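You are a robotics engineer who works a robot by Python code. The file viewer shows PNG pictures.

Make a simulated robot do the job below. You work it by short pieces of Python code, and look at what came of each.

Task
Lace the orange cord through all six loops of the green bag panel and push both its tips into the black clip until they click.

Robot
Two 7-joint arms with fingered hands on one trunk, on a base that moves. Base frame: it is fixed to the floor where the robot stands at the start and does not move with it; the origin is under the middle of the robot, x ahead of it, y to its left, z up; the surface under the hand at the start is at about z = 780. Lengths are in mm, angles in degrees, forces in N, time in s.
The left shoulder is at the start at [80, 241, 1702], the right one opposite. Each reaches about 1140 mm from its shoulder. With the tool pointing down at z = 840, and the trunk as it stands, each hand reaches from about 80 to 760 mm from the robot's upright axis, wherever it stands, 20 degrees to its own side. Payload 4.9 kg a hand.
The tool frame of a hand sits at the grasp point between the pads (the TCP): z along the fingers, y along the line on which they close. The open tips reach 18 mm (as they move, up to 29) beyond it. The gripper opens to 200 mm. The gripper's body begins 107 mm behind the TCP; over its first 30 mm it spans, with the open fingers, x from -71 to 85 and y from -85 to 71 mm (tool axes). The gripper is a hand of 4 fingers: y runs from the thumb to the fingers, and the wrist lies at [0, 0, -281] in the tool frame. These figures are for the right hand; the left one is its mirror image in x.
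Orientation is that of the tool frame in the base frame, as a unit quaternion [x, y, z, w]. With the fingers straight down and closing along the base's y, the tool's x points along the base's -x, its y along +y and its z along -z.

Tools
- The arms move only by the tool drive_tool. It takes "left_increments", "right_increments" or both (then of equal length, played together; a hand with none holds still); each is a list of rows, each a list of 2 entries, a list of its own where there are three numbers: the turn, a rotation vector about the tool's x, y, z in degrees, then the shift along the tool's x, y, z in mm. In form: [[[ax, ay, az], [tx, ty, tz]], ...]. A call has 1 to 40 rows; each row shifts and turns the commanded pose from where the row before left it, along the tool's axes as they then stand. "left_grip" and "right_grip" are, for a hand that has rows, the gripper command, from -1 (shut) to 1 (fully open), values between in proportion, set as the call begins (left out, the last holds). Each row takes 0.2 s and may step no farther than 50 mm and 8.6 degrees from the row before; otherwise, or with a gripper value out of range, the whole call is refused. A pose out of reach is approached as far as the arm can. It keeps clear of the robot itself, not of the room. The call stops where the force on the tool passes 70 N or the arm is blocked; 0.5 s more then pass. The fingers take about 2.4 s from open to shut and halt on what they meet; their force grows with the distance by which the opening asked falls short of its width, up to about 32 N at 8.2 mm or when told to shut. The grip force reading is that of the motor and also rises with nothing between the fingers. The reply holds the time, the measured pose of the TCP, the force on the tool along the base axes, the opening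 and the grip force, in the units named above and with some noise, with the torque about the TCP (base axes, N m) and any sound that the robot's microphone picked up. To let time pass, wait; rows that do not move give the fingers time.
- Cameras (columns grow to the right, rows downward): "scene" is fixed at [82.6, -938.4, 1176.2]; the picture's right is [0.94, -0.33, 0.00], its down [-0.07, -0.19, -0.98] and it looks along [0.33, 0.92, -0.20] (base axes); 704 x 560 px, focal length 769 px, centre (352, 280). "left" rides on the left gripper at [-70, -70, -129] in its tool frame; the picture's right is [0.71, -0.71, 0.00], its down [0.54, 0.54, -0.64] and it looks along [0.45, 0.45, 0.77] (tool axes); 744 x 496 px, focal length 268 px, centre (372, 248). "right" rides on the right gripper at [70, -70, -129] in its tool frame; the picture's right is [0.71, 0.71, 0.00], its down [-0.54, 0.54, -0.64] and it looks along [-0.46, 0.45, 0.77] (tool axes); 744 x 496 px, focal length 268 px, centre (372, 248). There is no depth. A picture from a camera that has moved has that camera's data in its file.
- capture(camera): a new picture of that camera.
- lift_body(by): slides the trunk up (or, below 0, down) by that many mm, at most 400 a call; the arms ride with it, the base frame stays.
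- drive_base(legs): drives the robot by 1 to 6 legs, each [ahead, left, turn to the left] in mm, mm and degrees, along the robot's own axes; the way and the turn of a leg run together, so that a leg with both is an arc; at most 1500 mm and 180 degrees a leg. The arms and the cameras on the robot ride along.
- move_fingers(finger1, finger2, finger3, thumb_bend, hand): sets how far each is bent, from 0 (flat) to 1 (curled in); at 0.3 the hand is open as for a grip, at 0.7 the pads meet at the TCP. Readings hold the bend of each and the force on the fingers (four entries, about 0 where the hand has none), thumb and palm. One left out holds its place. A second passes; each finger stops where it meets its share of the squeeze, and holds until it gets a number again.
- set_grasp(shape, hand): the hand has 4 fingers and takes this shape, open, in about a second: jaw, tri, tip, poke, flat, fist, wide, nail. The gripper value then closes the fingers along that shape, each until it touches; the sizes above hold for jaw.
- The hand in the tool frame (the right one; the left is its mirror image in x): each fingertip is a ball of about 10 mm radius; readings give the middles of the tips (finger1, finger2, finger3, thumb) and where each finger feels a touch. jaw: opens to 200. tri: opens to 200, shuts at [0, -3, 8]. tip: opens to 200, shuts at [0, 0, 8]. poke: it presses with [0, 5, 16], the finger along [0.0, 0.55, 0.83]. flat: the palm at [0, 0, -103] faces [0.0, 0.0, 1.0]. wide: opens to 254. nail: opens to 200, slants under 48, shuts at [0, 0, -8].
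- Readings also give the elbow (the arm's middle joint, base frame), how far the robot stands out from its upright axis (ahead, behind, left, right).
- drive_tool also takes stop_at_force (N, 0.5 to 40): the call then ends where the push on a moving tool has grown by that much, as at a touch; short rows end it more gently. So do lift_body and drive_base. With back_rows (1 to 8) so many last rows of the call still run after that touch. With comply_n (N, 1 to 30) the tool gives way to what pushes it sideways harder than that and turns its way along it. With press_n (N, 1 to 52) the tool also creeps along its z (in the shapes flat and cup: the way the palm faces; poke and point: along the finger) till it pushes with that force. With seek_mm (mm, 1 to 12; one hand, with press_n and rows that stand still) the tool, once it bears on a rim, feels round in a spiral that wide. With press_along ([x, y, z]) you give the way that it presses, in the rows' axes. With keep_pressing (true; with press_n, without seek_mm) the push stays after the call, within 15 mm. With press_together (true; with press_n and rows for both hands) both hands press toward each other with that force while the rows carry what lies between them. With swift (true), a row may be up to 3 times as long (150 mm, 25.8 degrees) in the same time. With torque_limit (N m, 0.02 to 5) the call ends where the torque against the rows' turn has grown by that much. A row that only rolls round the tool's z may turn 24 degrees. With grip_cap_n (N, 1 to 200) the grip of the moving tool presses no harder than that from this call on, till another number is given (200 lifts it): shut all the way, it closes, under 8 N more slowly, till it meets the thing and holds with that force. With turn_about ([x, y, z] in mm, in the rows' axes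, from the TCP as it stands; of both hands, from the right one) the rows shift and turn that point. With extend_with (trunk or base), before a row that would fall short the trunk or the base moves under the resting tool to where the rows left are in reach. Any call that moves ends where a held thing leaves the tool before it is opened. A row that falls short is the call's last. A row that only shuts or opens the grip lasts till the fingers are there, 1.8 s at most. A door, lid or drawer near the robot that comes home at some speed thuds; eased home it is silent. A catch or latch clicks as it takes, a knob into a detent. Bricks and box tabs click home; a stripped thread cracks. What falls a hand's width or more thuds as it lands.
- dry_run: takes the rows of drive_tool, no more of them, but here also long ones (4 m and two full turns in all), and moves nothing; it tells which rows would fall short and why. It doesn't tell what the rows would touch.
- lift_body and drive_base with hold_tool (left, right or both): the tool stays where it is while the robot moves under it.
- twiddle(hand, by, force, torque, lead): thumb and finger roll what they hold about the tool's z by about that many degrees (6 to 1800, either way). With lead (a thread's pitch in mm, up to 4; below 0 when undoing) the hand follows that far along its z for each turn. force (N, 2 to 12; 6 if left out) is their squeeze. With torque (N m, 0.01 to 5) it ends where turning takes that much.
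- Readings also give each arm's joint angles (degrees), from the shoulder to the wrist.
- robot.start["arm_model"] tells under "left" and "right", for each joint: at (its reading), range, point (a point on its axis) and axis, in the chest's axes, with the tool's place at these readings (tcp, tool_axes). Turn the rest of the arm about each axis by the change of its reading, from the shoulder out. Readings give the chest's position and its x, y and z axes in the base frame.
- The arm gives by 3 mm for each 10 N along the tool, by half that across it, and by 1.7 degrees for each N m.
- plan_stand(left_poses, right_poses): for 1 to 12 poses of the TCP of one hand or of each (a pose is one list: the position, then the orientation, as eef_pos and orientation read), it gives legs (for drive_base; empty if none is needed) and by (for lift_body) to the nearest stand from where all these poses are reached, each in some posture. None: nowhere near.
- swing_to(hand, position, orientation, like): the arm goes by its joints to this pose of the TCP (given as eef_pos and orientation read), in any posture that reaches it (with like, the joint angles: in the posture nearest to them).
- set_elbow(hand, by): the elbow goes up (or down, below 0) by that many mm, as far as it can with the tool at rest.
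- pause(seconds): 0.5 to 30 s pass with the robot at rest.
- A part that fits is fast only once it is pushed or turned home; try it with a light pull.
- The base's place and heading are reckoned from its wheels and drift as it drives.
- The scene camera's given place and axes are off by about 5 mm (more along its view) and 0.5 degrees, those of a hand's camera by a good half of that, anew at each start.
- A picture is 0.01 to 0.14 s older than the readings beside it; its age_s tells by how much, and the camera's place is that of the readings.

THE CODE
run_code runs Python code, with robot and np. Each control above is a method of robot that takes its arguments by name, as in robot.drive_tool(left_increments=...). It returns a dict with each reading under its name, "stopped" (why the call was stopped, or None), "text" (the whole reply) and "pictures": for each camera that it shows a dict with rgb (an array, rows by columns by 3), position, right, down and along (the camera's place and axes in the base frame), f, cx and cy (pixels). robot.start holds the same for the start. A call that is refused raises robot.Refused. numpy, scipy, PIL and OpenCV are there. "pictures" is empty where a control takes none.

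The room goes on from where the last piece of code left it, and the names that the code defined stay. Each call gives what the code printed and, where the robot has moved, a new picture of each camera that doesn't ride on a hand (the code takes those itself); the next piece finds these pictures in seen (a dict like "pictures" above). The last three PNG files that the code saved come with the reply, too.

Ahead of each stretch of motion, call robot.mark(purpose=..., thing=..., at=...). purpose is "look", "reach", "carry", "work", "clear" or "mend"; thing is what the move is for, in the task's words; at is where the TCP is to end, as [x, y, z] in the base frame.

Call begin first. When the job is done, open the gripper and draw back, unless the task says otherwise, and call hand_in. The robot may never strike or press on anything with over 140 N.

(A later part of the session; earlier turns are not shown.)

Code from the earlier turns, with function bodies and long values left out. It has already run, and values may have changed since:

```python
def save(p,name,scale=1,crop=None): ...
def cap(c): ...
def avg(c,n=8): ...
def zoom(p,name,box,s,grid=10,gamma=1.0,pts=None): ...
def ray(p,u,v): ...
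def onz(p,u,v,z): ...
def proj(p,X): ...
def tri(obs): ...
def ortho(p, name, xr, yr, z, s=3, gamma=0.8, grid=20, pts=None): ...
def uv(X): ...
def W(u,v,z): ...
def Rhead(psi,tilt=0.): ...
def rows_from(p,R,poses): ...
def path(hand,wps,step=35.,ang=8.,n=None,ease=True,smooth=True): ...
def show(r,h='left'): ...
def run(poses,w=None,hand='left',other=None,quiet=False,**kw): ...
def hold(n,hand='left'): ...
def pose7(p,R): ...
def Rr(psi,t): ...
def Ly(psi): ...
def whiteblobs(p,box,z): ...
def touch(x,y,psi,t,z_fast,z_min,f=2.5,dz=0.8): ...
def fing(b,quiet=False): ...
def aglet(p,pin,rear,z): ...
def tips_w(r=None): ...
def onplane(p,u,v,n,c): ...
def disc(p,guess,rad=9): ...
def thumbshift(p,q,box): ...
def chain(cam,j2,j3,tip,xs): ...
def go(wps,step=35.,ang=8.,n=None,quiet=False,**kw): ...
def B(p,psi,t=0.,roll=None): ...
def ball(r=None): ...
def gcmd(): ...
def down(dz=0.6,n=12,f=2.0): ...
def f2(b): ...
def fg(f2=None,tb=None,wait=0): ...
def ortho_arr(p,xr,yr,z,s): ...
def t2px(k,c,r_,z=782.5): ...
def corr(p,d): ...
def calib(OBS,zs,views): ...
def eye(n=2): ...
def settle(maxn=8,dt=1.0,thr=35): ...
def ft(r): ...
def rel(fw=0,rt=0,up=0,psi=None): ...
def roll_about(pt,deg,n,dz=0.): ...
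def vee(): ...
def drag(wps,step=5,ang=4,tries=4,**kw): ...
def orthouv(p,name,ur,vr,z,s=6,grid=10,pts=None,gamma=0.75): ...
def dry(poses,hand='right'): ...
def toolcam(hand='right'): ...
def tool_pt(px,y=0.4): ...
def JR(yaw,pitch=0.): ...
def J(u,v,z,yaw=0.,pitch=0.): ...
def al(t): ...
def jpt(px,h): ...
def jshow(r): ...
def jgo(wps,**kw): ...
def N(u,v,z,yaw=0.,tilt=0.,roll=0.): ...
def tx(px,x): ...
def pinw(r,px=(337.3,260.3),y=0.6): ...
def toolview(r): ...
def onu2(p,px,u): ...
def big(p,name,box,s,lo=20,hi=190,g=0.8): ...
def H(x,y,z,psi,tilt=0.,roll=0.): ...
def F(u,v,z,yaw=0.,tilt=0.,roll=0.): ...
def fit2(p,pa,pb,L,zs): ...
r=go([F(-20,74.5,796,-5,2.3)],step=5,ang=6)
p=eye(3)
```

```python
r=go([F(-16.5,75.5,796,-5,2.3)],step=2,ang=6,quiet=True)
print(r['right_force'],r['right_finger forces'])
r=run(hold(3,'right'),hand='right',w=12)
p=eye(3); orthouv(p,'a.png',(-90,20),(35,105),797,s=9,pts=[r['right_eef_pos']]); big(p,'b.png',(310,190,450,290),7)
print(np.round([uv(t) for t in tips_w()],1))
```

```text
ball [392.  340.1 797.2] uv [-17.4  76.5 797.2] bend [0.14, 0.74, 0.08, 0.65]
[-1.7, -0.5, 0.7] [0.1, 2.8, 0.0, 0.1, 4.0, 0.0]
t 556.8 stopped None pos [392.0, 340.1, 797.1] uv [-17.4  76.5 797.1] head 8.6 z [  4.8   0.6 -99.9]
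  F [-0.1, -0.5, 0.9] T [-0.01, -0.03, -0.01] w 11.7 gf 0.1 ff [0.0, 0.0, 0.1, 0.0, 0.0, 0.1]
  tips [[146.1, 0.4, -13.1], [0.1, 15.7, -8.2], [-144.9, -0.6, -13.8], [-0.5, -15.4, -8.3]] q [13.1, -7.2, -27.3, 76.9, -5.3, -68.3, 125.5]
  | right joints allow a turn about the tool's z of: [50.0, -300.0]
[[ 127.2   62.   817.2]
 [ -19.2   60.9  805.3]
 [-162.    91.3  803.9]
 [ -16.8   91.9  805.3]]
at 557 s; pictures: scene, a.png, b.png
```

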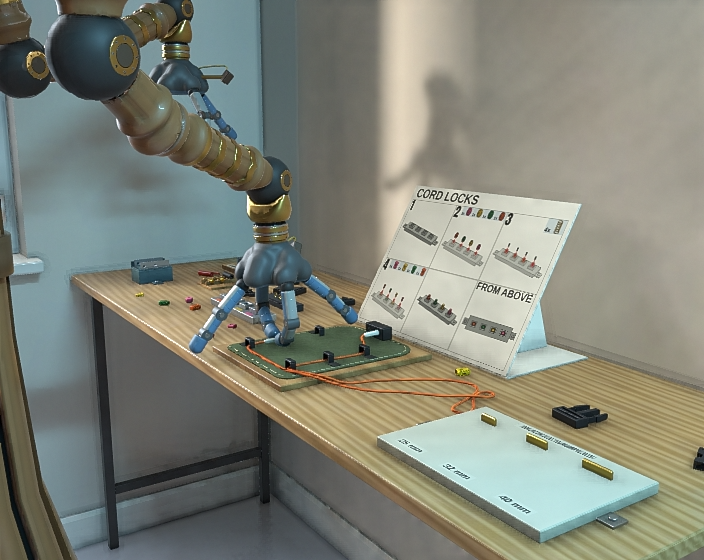

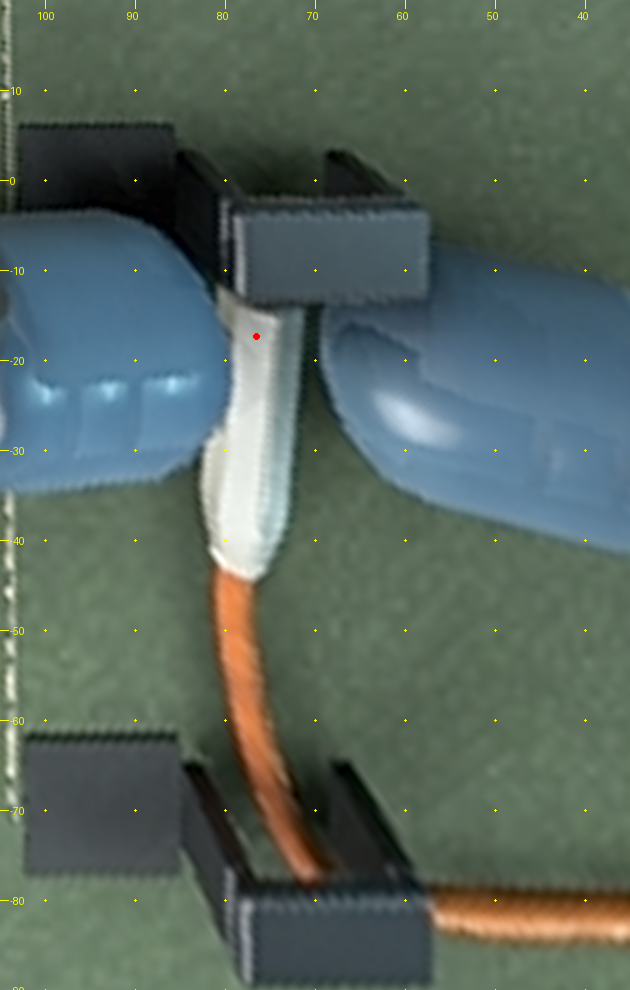

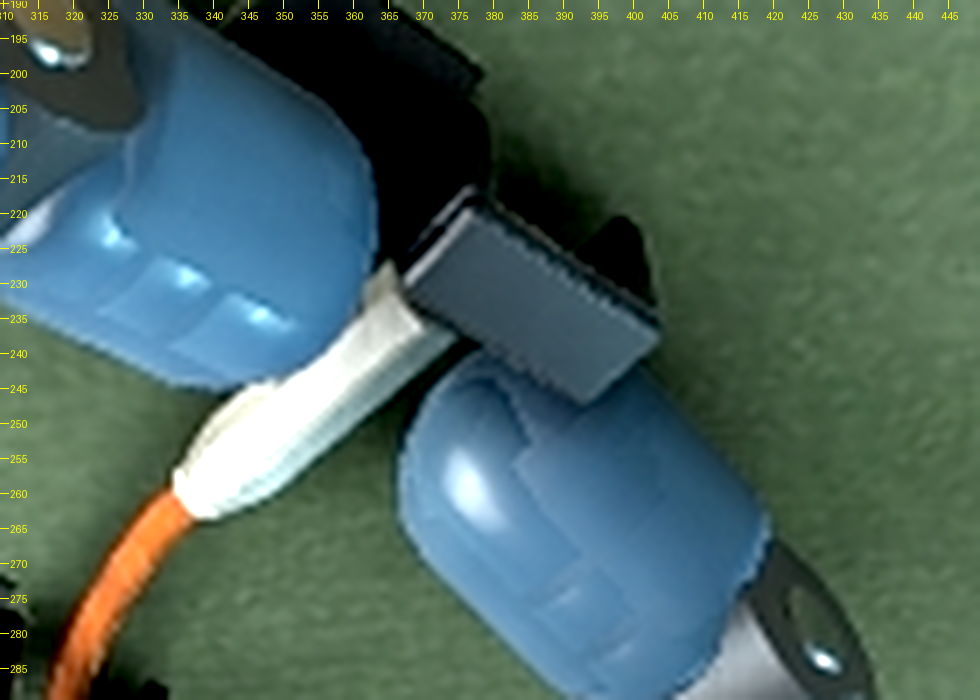

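```python
robot.mark(purpose='reach',thing='rear of the second tip, to push it through the second left loop',at=W(-46.5,79,796).tolist())
r=go([F(-46.5,78.5,795.5,-6,3.0)],step=7,ang=6)
p=eye(3); orthouv(p,'a.png',(-90,20),(35,105),797,s=9,pts=[r['right_eef_pos']]); big(p,'b.png',(310,170,450,270),7)
print(np.round([uv(t) for t in tips_w()],1))
```

```text
t 558.4 stopped None pos [363.4, 334.9, 796.0] uv [-46.4  78.5 796. ] head 7.9 z [  5.8   0.4 -99.8]
  F [0.1, 0.4, -0.2] T [0.0, 0.0, -0.03] w 11.7 gf 0.1 ff [0.1, 0.0, 0.0, 0.0, 0.0, 0.0]
  tips [[146.1, 0.4, -13.1], [0.1, 15.7, -8.2], [-146.5, 0.7, -12.7], [-0.5, -15.4, -8.3]] q [12.8, -10.9, -27.2, 79.7, -7.5, -67.4, 127.1]
  | right joints allow a turn about the tool's z of: [50.0, -310.0]
  ball [363.4 334.9 796. ] uv [-46.4  78.5 796. ] bend [0.0, 0.73, 0.0, 0.62]
[[  97.8   62.3  817.5]
 [ -48.5   62.9  804.3]
 [-192.5   93.9  800.2]
 [ -45.6   93.9  804.2]]
at 558 s; pictures: scene, a.png, b.png
```

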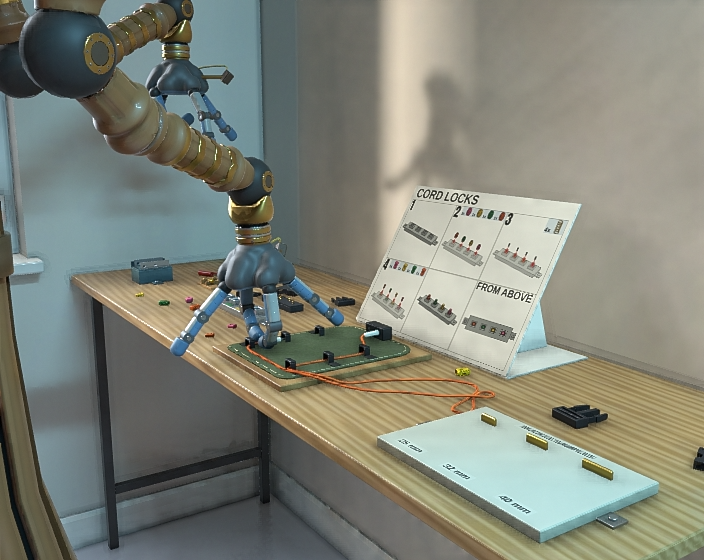

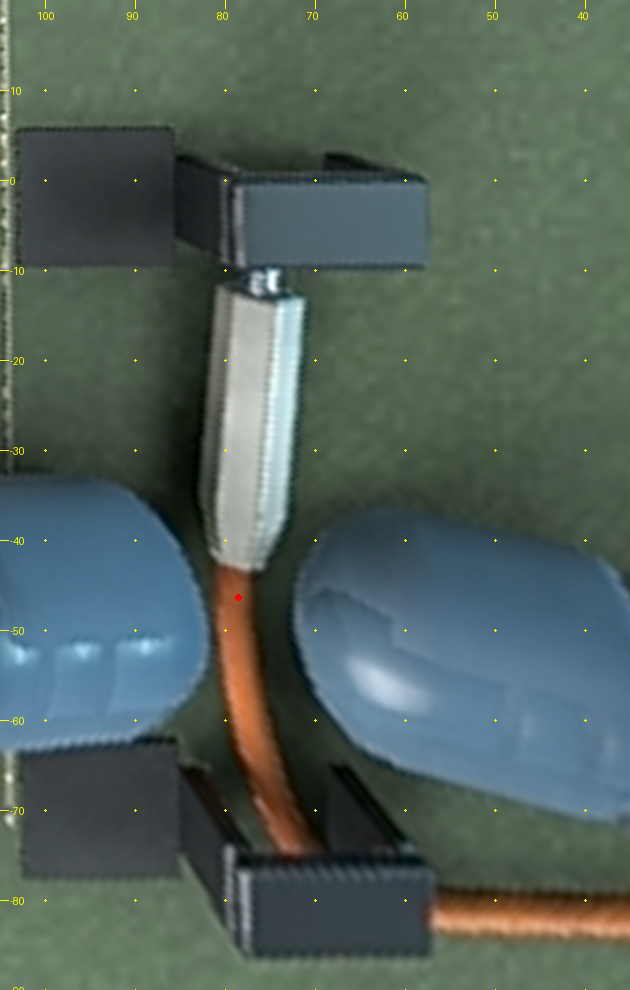

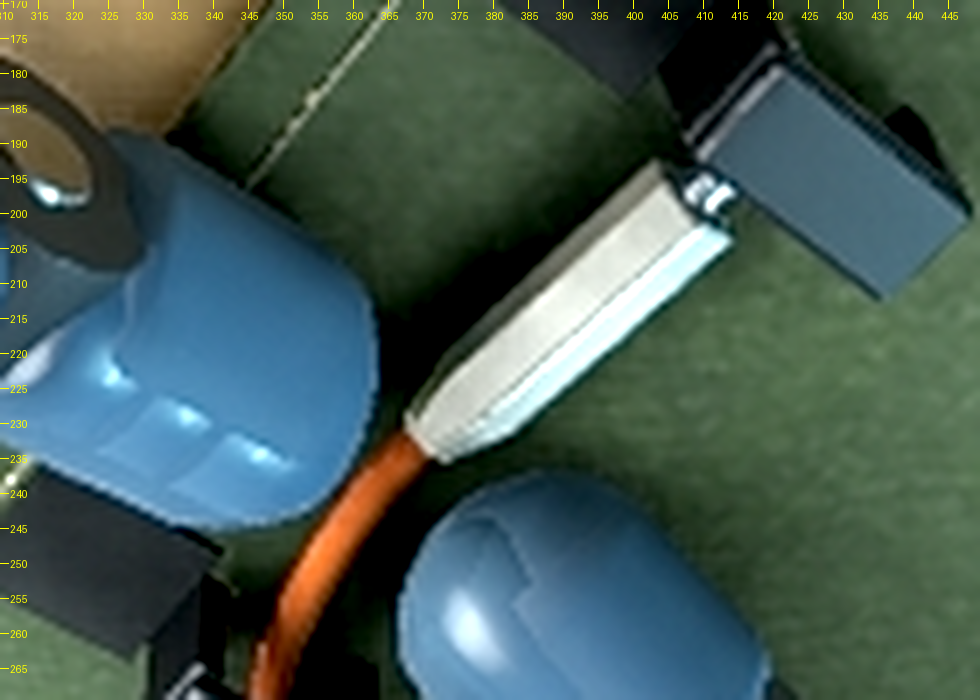

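```python
r=run(hold(5,'right'),hand='right',w=0,grip_cap_n=2.8)
p=eye(3); orthouv(p,'a.png',(-90,20),(35,105),797,s=9,pts=[r['right_eef_pos']]); big(p,'b.png',(310,170,450,270),7)
print(np.round([uv(t) for t in tips_w()],1))
```

```text
t 560.2 stopped None pos [363.5, 334.8, 796.0] uv [-46.3  78.4 796. ] head 7.9 z [  5.8   0.4 -99.8]
  F [0.3, 0.2, 0.0] T [-0.01, 0.02, -0.01] w 0.1 gf 2.9 ff [0.0, 0.9, 0.0, 0.0, 0.9, 0.0]
  tips [[134.7, 0.2, -4.0], [-0.2, 7.5, -7.4], [-132.2, 0.2, -2.8], [0.1, -8.6, -8.1]] q [12.8, -10.9, -27.2, 79.7, -7.5, -67.4, 127.1]
  | right_touch: [-, [5.0, 0.7, -0.9], -, [5.1, -2.5, -0.9]]
  | right joints allow a turn about the tool's z of: [50.0, -310.0]
[[  87.1   63.5  807.8]
 [ -47.7   71.   803.4]
 [-177.7   92.6  791.1]
 [ -45.7   87.   804.1]]
at 560 s; pictures: scene, a.png, b.png
```

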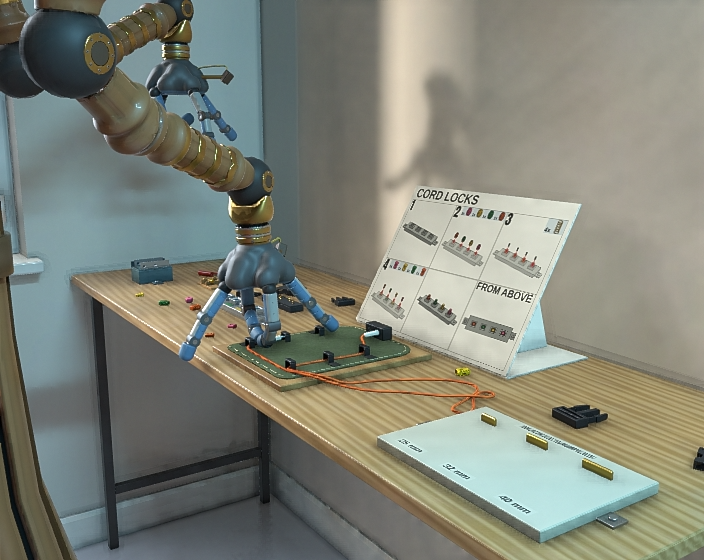

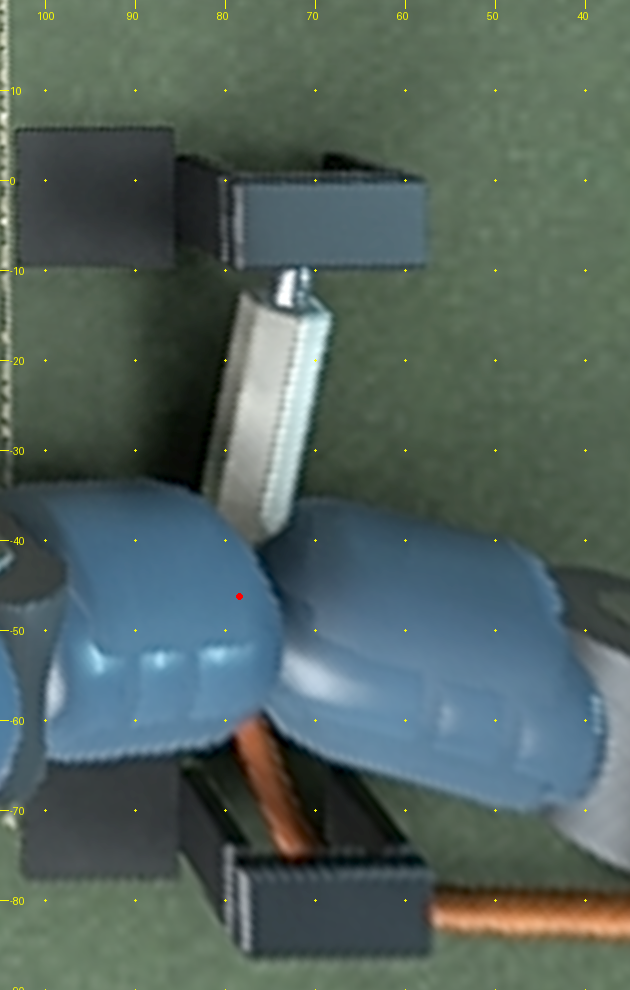

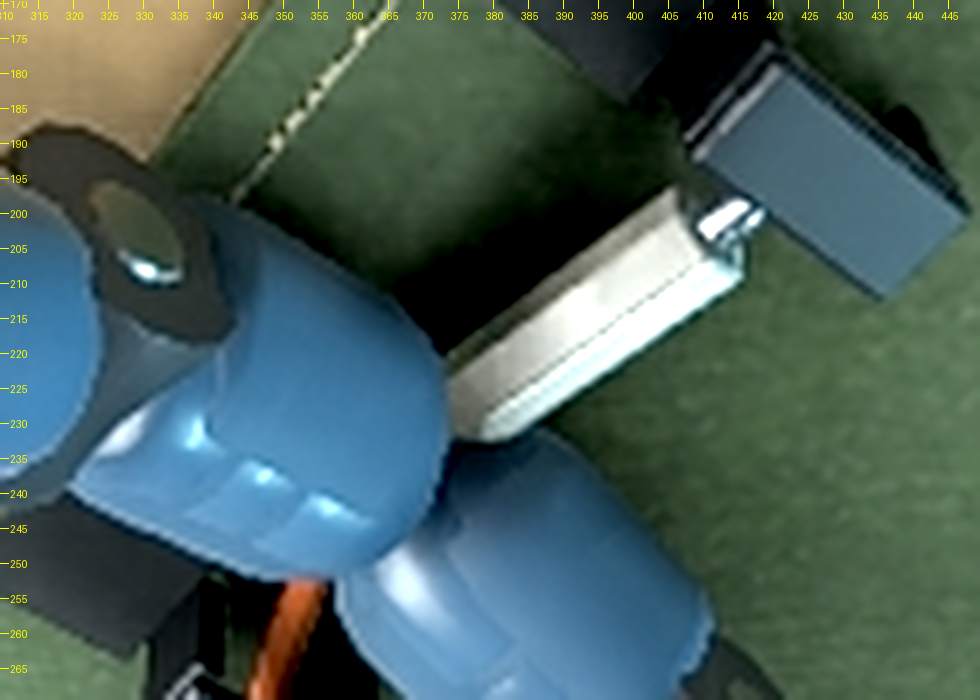

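```python
robot.mark(purpose='work',thing='push the second tip through the second left loop',at=W(-17,76,797).tolist())
r=go([F(-45,78.8,797.5,-6,2.8)],step=2,ang=6)
p=eye(3); orthouv(p,'a.png',(-90,20),(35,105),797,s=9,pts=[r['right_eef_pos']]); big(p,'b.png',(310,170,450,270),7)
ps=avg('scene',6); big(ps,'c.png',(245,315,305,360),16)
for nm,X in [('front797',W(-12,75,797)),('L2 roof near right',W(-6,64,807)),('L2 base near right',W(-6,64,792.5))]: print(nm,proj(ps,X).round(1))
```

```text
t 560.8 stopped None pos [365.9, 334.5, 797.6] uv [-44.   77.5 797.6] head 7.9 z [  5.8   0.6 -99.8]
  F [-0.1, 1.2, 0.1] T [0.03, 0.04, 0.0] w 0.1 gf 2.8 ff [0.0, 1.0, 0.0, 0.0, 1.0, 0.1]
  tips [[137.8, -0.6, -6.1], [-0.2, 7.5, -7.4], [-132.2, 0.2, -2.8], [0.1, -8.6, -8.1]] q [12.8, -10.8, -27.2, 79.8, -7.4, -67.6, 127.1]
  | right_touch: [-, [5.4, 1.1, -0.6], -, [4.5, -1.9, -0.9]]
  | right joints allow a turn about the tool's z of: [50.0, -310.0]
  ball [365.9 334.5 797.6] uv [-44.   77.5 797.6] bend [0.02, 0.75, 0.14, 0.65]
front797 [280.  341.8]
L2 roof near right [285.9 337.3]
L2 base near right [286.1 345.2]
at 561 s; pictures: scene, a.png, b.png, c.png
```

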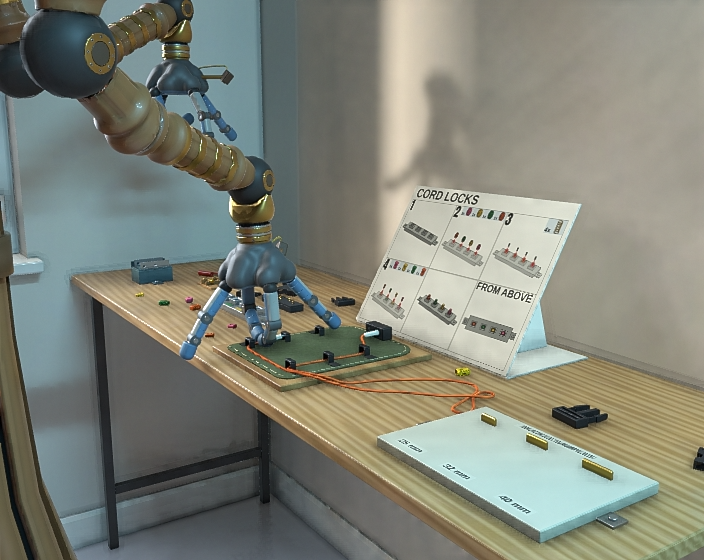

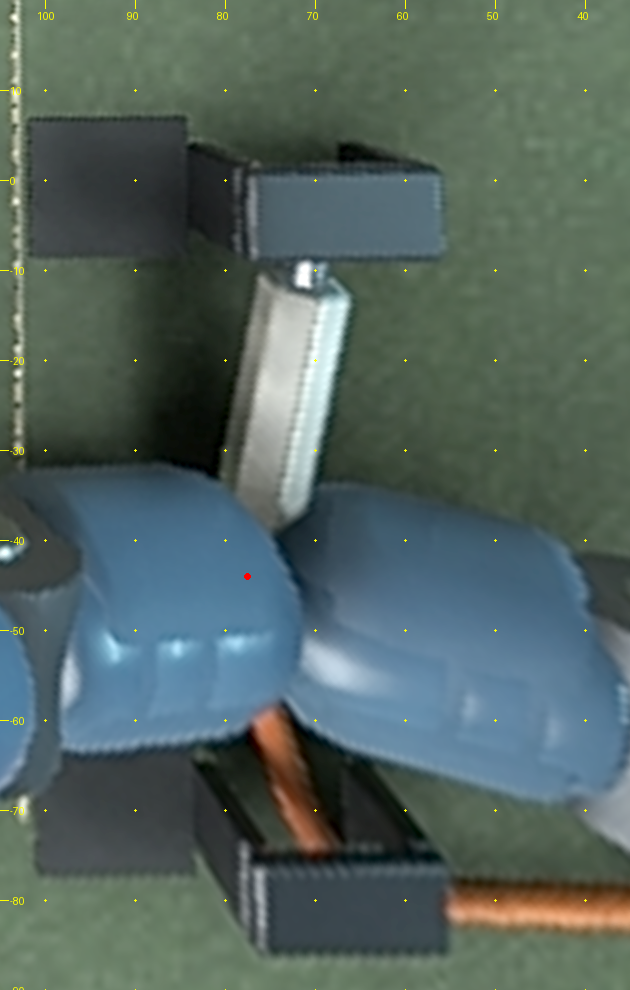

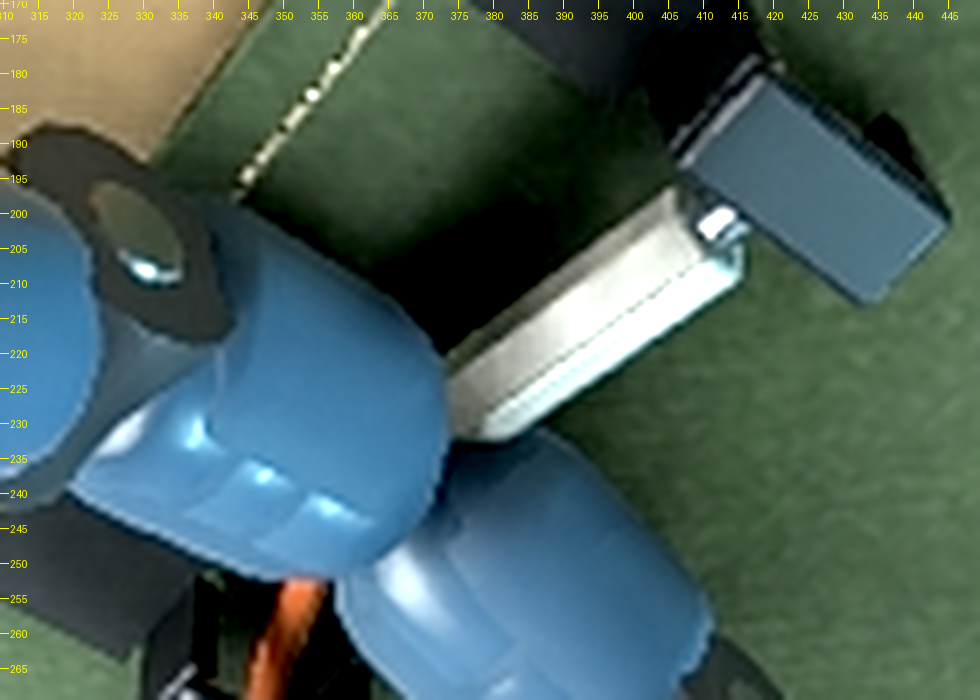

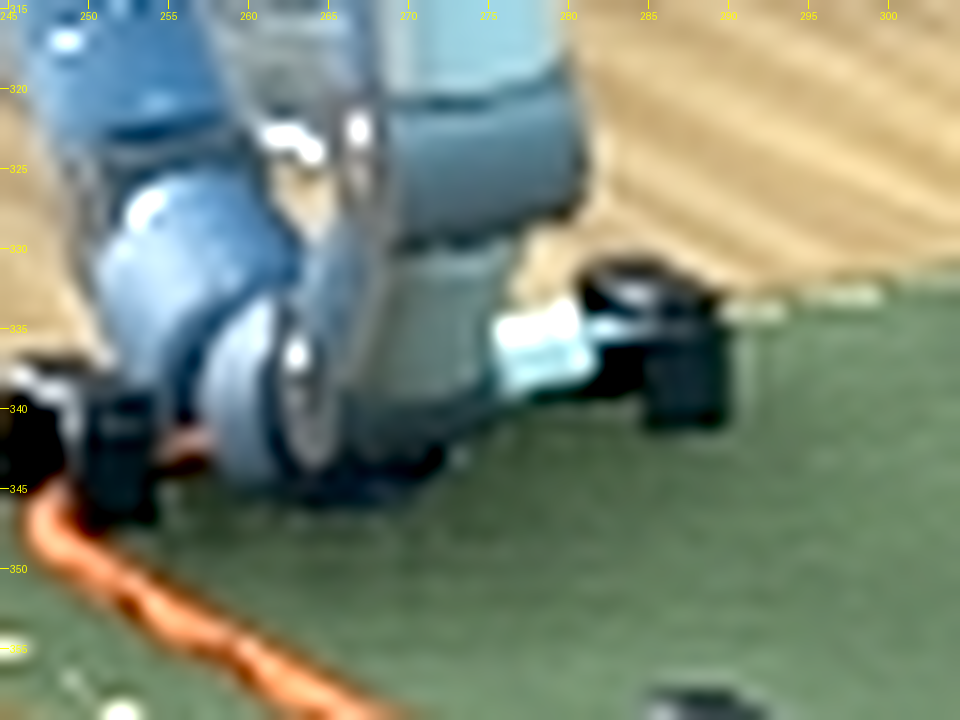

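```python
r=go([F(-43,78.6,796.3,-5.5,0.6)],step=1.5,ang=1.2)
p=eye(3); orthouv(p,'a.png',(-90,20),(35,105),797,s=9,pts=[r['right_eef_pos']]); big(p,'b.png',(310,170,450,270),7)
ps=avg('scene',8); big(ps,'c.png',(260,320,300,350),24)
print(np.round([uv(t) for t in tips_w()],1))
```

```text
t 561.7 stopped None pos [367.7, 335.6, 796.3] uv [-42.   78.1 796.3] head 8.4 z [   1.4   -0.3 -100. ]
  F [-0.1, -0.1, 0.7] T [0.0, -0.01, 0.01] w 0.1 gf 3.1 ff [0.1, 1.0, 0.1, 0.0, 1.0, 0.0]
  tips [[137.8, -0.6, -6.1], [-0.2, 7.5, -7.4], [-132.2, 0.2, -2.8], [0.1, -8.6, -8.1]] q [12.9, -9.2, -27.4, 78.7, -5.2, -69.8, 125.9]
  | right_touch: [-, [5.2, 0.5, -1.2], -, [4.4, -1.9, -0.7]]
  | right joints allow a turn about the tool's z of: [50.0, -300.0]
  ball [367.7 335.6 796.3] uv [-42.   78.1 796.3] bend [0.02, 0.75, 0.14, 0.65]
[[  95.    64.8  804.3]
 [ -43.1   70.7  803.7]
 [-173.6   91.3  797.3]
 [ -41.2   86.7  804.4]]
at 562 s; pictures: scene, a.png, b.png, c.png
```

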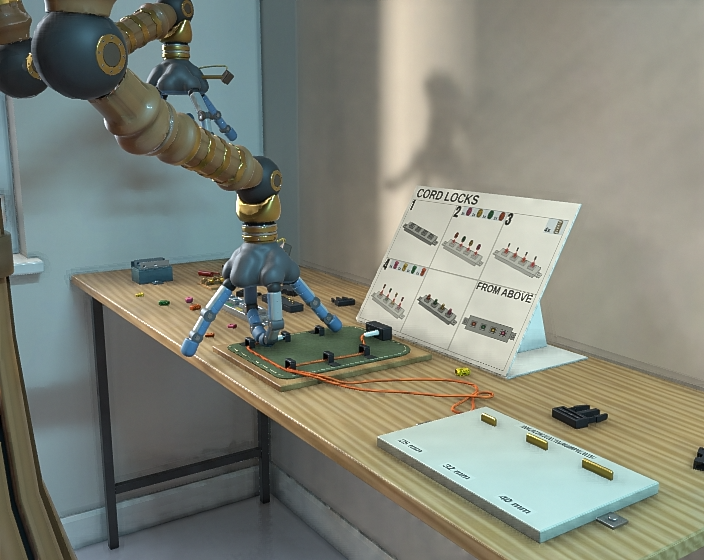

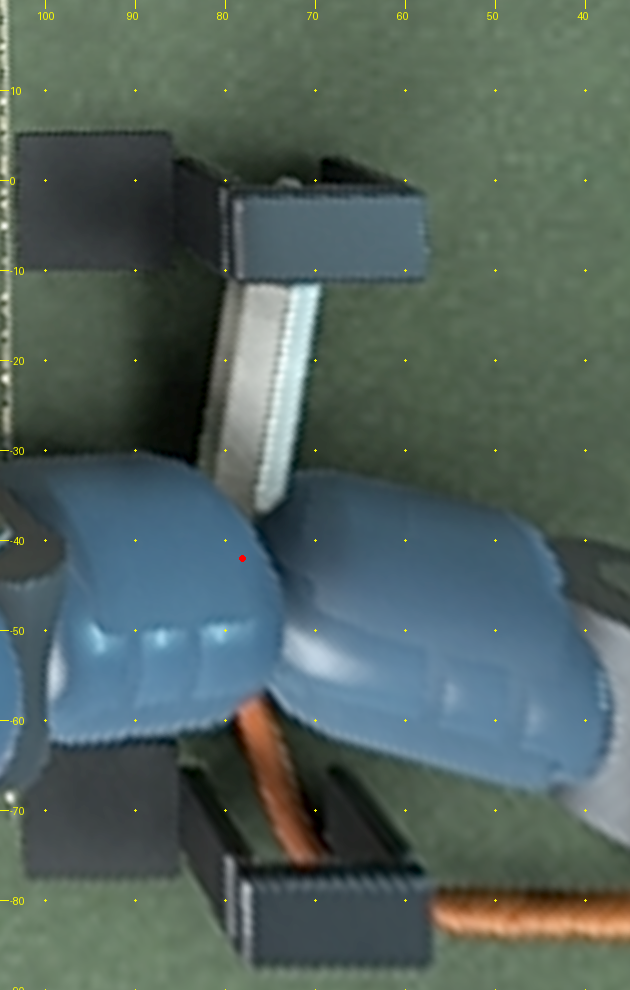

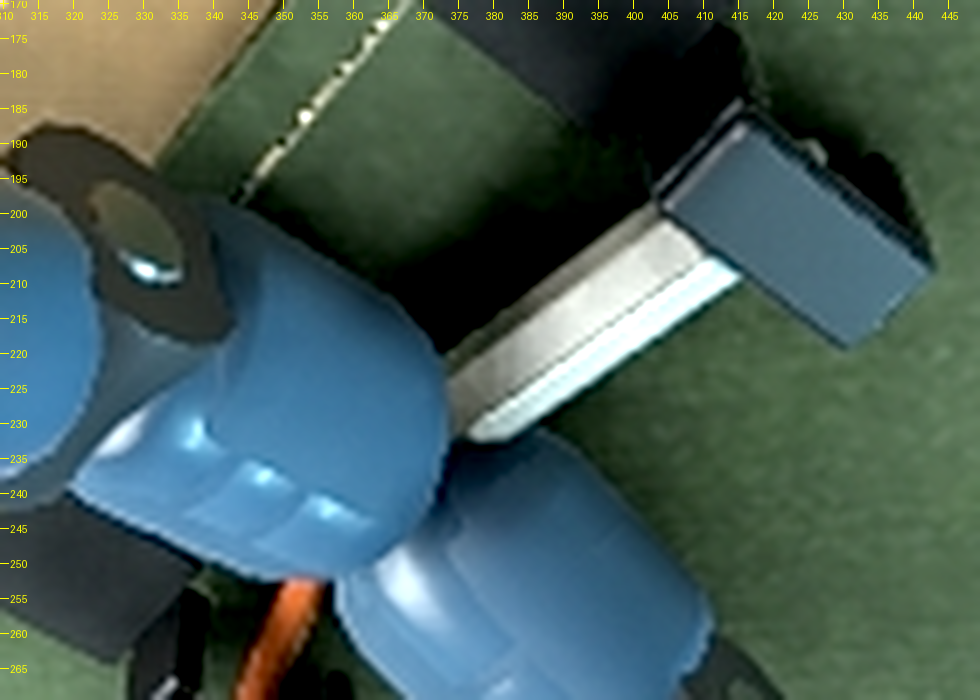

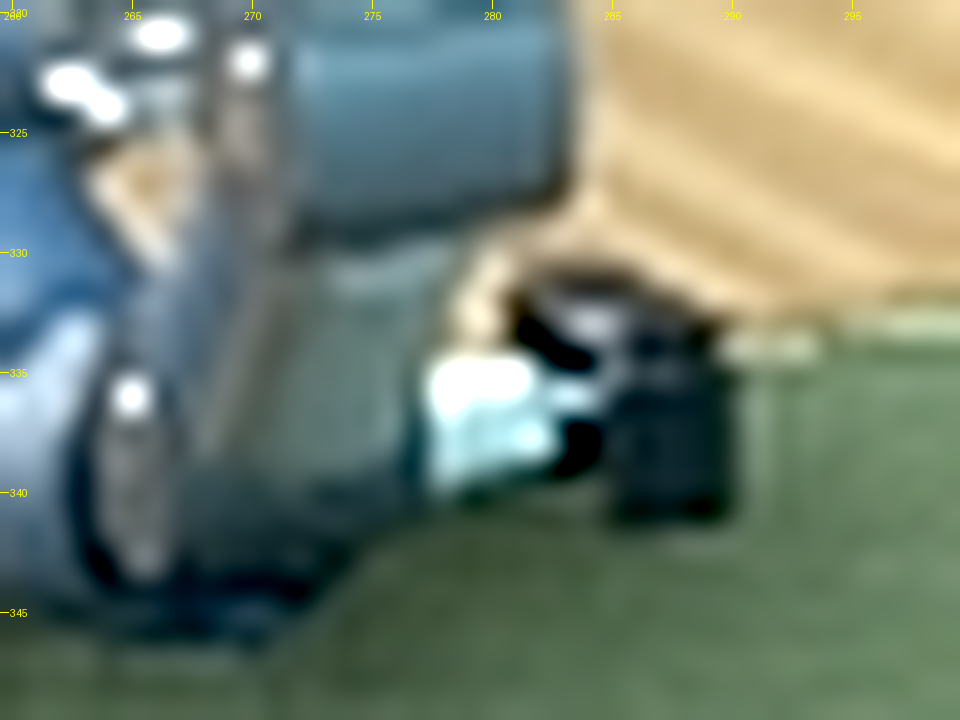

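```python
r=go([F(-36,78,795.9,-5,0.6)],step=1.5,ang=1.2)
p=eye(3); orthouv(p,'a.png',(-90,20),(35,105),797,s=9,pts=[r['right_eef_pos']]); big(p,'b.png',(310,170,450,270),7)
ps=avg('scene',8); big(ps,'c.png',(260,320,300,350),24)
print(np.round([uv(t) for t in tips_w()],1))
```

```text
t 563.2 stopped None pos [373.8, 336.5, 795.5] uv [-35.9  77.5 795.5] head 8.9 z [   1.4   -0.3 -100. ]
  F [0.4, 0.7, -0.6] T [0.04, 0.04, -0.02] w 0.1 gf 2.6 ff [0.0, 1.1, 0.0, 0.0, 1.1, 0.0]
  tips [[137.8, -0.6, -6.1], [-0.2, 7.5, -7.4], [-132.2, 0.2, -2.8], [0.1, -8.6, -8.1]] q [12.9, -8.3, -27.3, 77.8, -4.8, -69.8, 125.2]
  | right_touch: [-, [5.6, 1.2, -1.6], -, [5.9, -1.5, -0.7]]
  | right joints allow a turn about the tool's z of: [50.0, -300.0]
  ball [373.8 336.5 795.5] uv [-35.9  77.5 795.5] bend [0.02, 0.75, 0.14, 0.65]
[[ 101.3   65.5  803.5]
 [ -36.9   70.1  802.9]
 [-167.6   89.4  796.5]
 [ -35.1   86.1  803.6]]
at 563 s; pictures: scene, a.png, b.png, c.png
```

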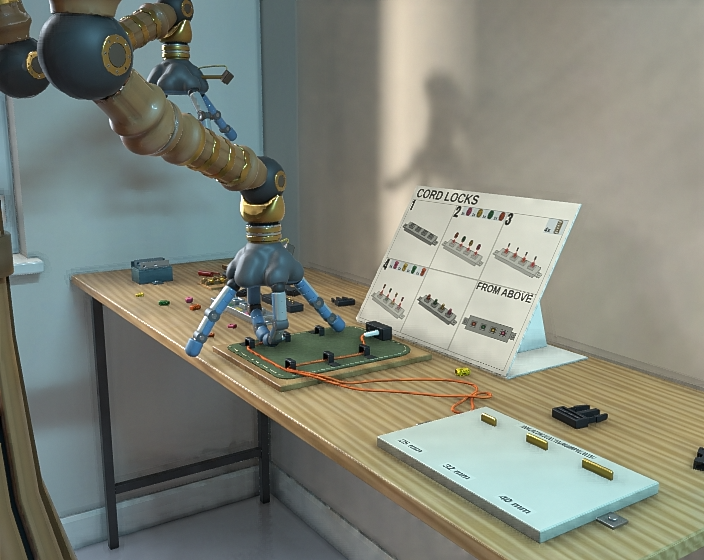

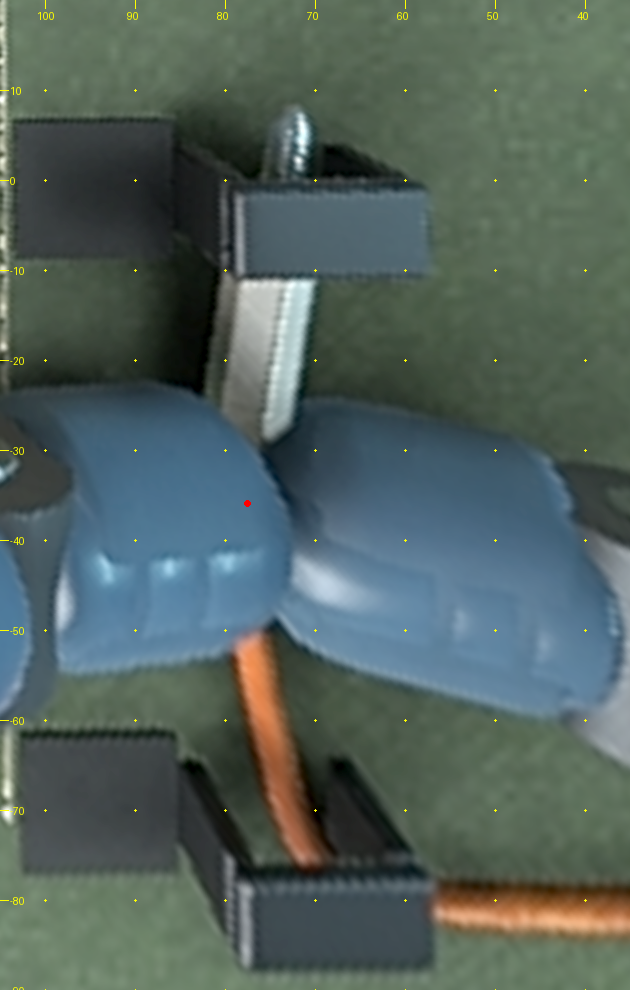

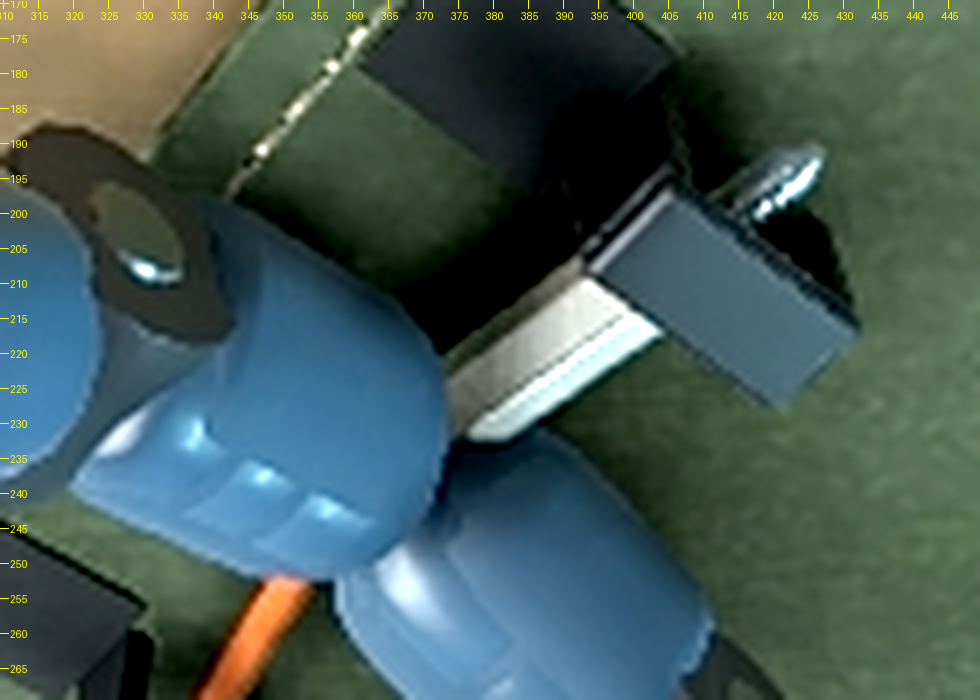

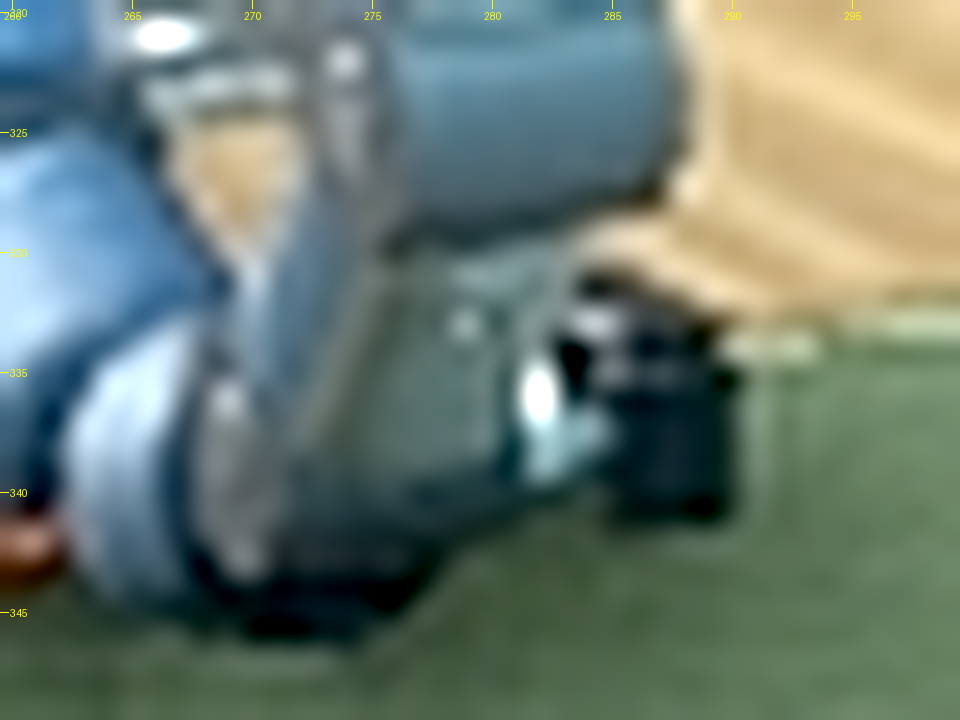

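```python
r=go([F(-26,77,796.2,-4,1.0),F(-17,76,796.2,-3,1.0)],step=3,ang=1.2)
p=eye(3); orthouv(p,'a.png',(-50,60),(35,105),797,s=9,pts=[r['right_eef_pos']]); big(p,'b.png',(310,170,450,270),7)
print(np.round([uv(t) for t in tips_w()],1))
```

```text
t 565.1 stopped None pos [392.6, 338.4, 796.2] uv [-17.2  74.7 796.2] head 10.7 z [   1.8   -0.  -100. ]
  F [-0.8, -0.5, -0.3] T [0.01, 0.03, -0.02] w 0.1 gf 2.8 ff [0.1, 1.0, 0.1, 0.0, 1.5, 0.0]
  tips [[137.8, -0.6, -6.1], [-0.2, 7.5, -7.4], [-132.2, 0.2, -2.8], [0.1, -8.6, -8.1]] q [12.9, -6.4, -27.1, 76.3, -4.0, -69.7, 123.0]
  | right_touch: [-, [4.7, 1.2, -1.5], -, [6.0, -4.1, -2.8]]
  | right joints allow a turn about the tool's z of: [50.0, -300.0]
  ball [392.6 338.4 796.2] uv [-17.2  74.7 796.2] bend [0.02, 0.75, 0.14, 0.65]
[[ 120.2   66.8  804.7]
 [ -18.    67.3  803.6]
 [-149.2   82.7  796.7]
 [ -16.7   83.3  804.3]]
at 565 s; pictures: scene, a.png, b.png
```

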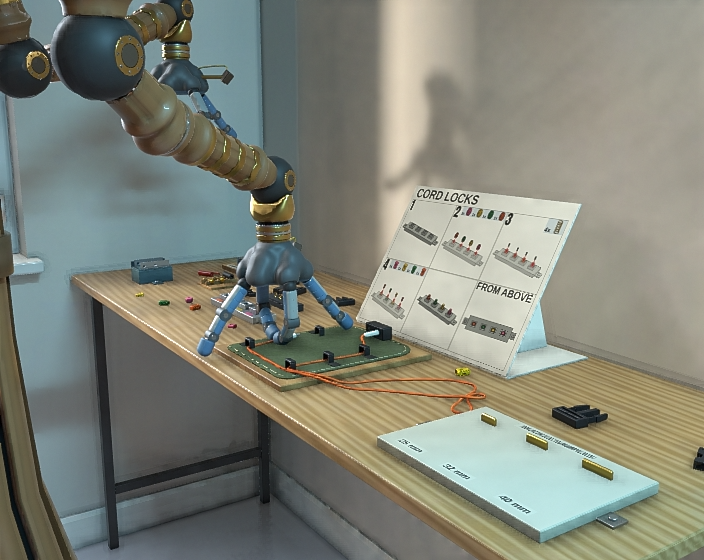

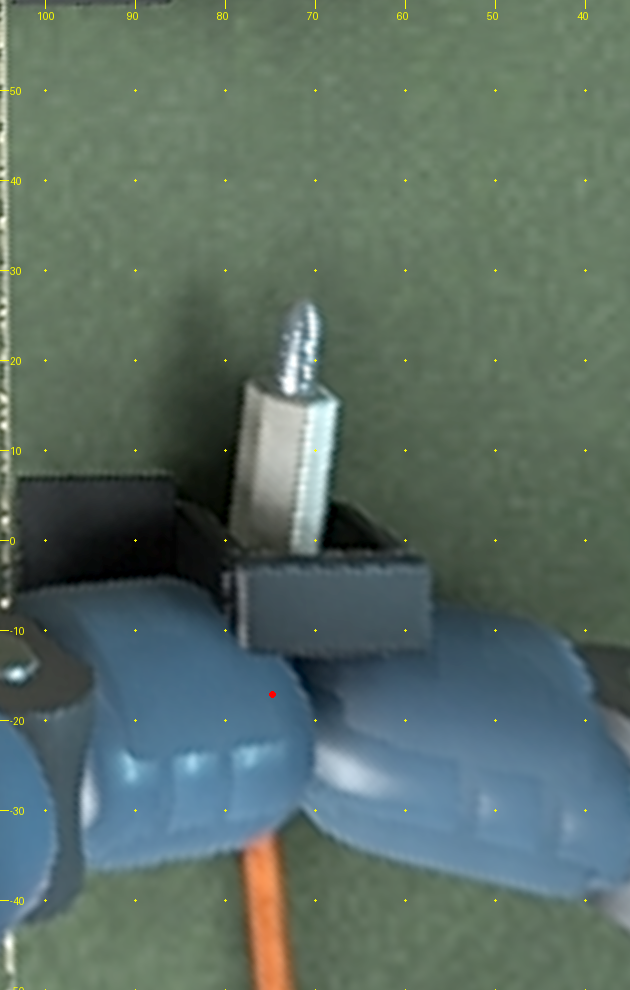

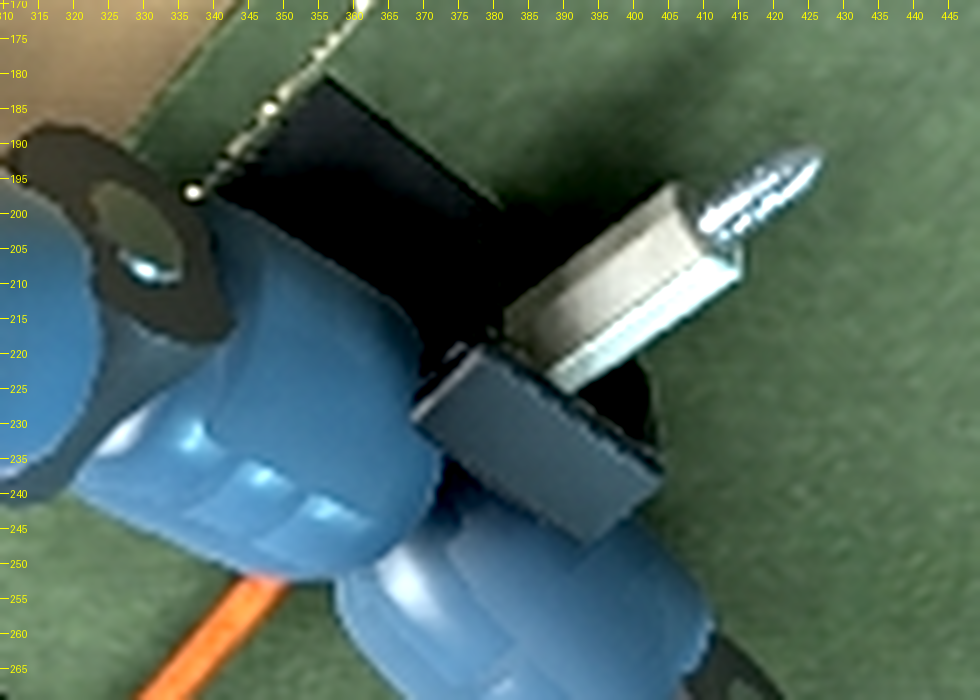

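```python
robot.mark(purpose='reach',thing='second tip of the orange cord, beyond the second left loop',at=W(15,73,796).tolist())
r=run([F(-17.3,76,796.2,-3,1.0)]*2+[F(-18,76,796.5,-3,1.0)],hand='right',w=17,quiet=True)
r=go([F(-18,76,812,-3,1.0),F(-10,75.5,814,-5,1.0),F(8,74,814,-8,1.0),F(15,73.5,811,-9,1.0)],step=8,ang=4)
p=eye(3); orthouv(p,'a.png',(-30,80),(35,105),797,s=9,pts=[r['right_eef_pos']]); save(p,'b.png')
print(np.round([uv(t) for t in tips_w()],1))
```

```text
t 568.7 stopped None pos [424.6, 343.7, 811.2] uv [ 15.1  72.  811.2] head 4.8 z [   1.8   -0.3 -100. ]
  F [0.2, -0.1, 0.8] T [-0.02, 0.01, -0.04] w 16.8 gf 0.0 ff [0.0, 0.0, 0.0, 0.0, 0.1, 0.1]
  tips [[143.5, -0.1, -10.5], [-0.3, 18.1, -8.1], [-146.2, 0.5, -13.6], [-0.4, -18.4, -7.5]] q [13.4, -3.6, -27.2, 76.2, -2.5, -72.0, 127.9]
  | right joints allow a turn about the tool's z of: [40.0, -300.0]
  ball [424.6 343.7 811.2] uv [ 15.1  72.  811.2] bend [0.0, 0.72, 0.0, 0.61]
[[ 156.5   48.8  824.3]
 [  11.7   54.2  819.4]
 [-129.4   95.4  822.2]
 [  17.6   90.3  818.6]]
at 569 s; pictures: scene, a.png, b.png
```

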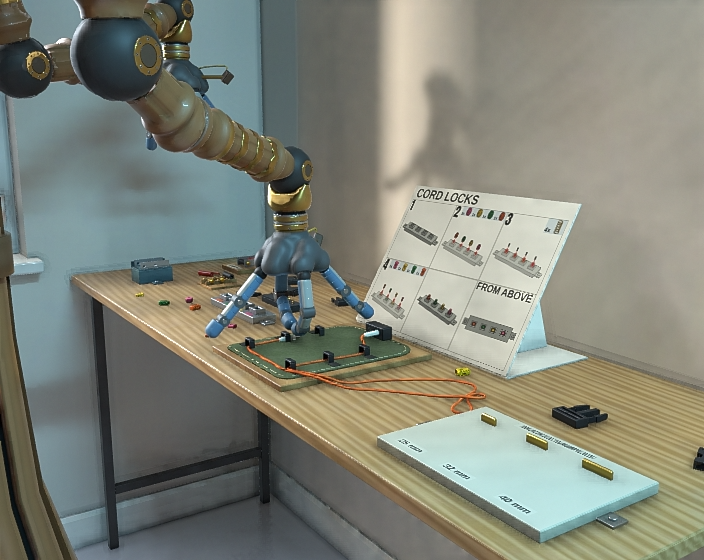

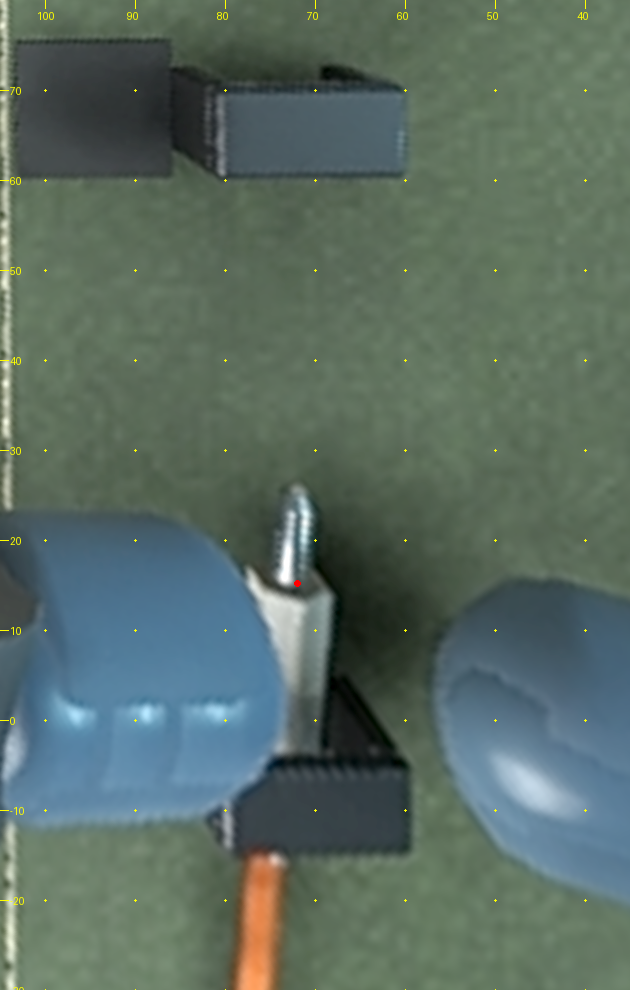

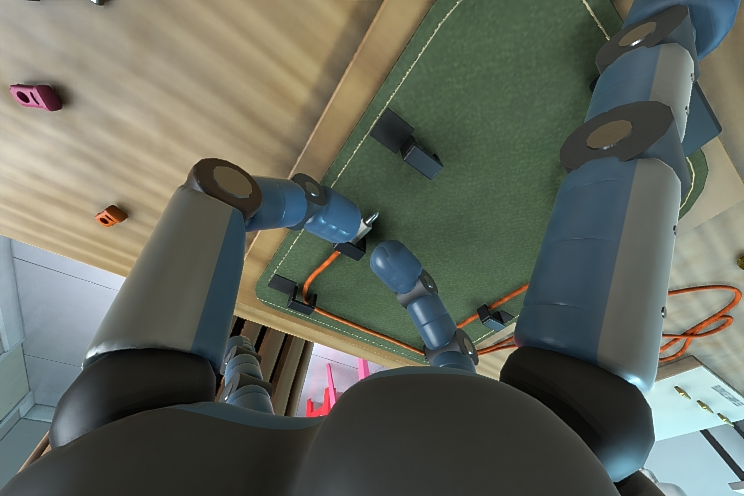

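```python
r=go([F(14.3,74,804,-7,1.0),F(13.8,74,795.7,-6,1.0)],step=4,ang=4)
print(np.round([uv(t) for t in tips_w()],1))
p=eye(3); orthouv(p,'a.png',(-30,80),(35,105),797,s=9,pts=[r['right_eef_pos']]); big(p,'b.png',(310,190,450,290),7)
```

```text
t 570.2 stopped None pos [421.9, 345.0, 797.3] uv [ 12.8  73.9 797.3] head 7.7 z [   2.     0.1 -100. ]
  F [0.2, -0.1, -0.6] T [0.03, 0.01, 0.02] w 17.1 gf 0.1 ff [0.0, 0.0, 0.0, 0.0, 0.1, 0.1]
  tips [[143.5, -0.1, -10.5], [-0.3, 18.1, -8.1], [-146.2, 0.5, -13.6], [-0.4, -18.4, -7.5]] q [13.0, -2.8, -27.3, 73.2, -2.1, -69.7, 125.7]
  | right joints allow a turn about the tool's z of: [40.0, -290.0]
  ball [421.9 345.  797.3] uv [ 12.8  73.9 797.3] bend [0.0, 0.72, 0.0, 0.61]
[[ 155.2   57.8  810.7]
 [  10.3   56.   805.4]
 [-132.7   90.1  808. ]
 [  14.4   92.3  804.8]]
at 570 s; pictures: scene, a.png, b.png
```

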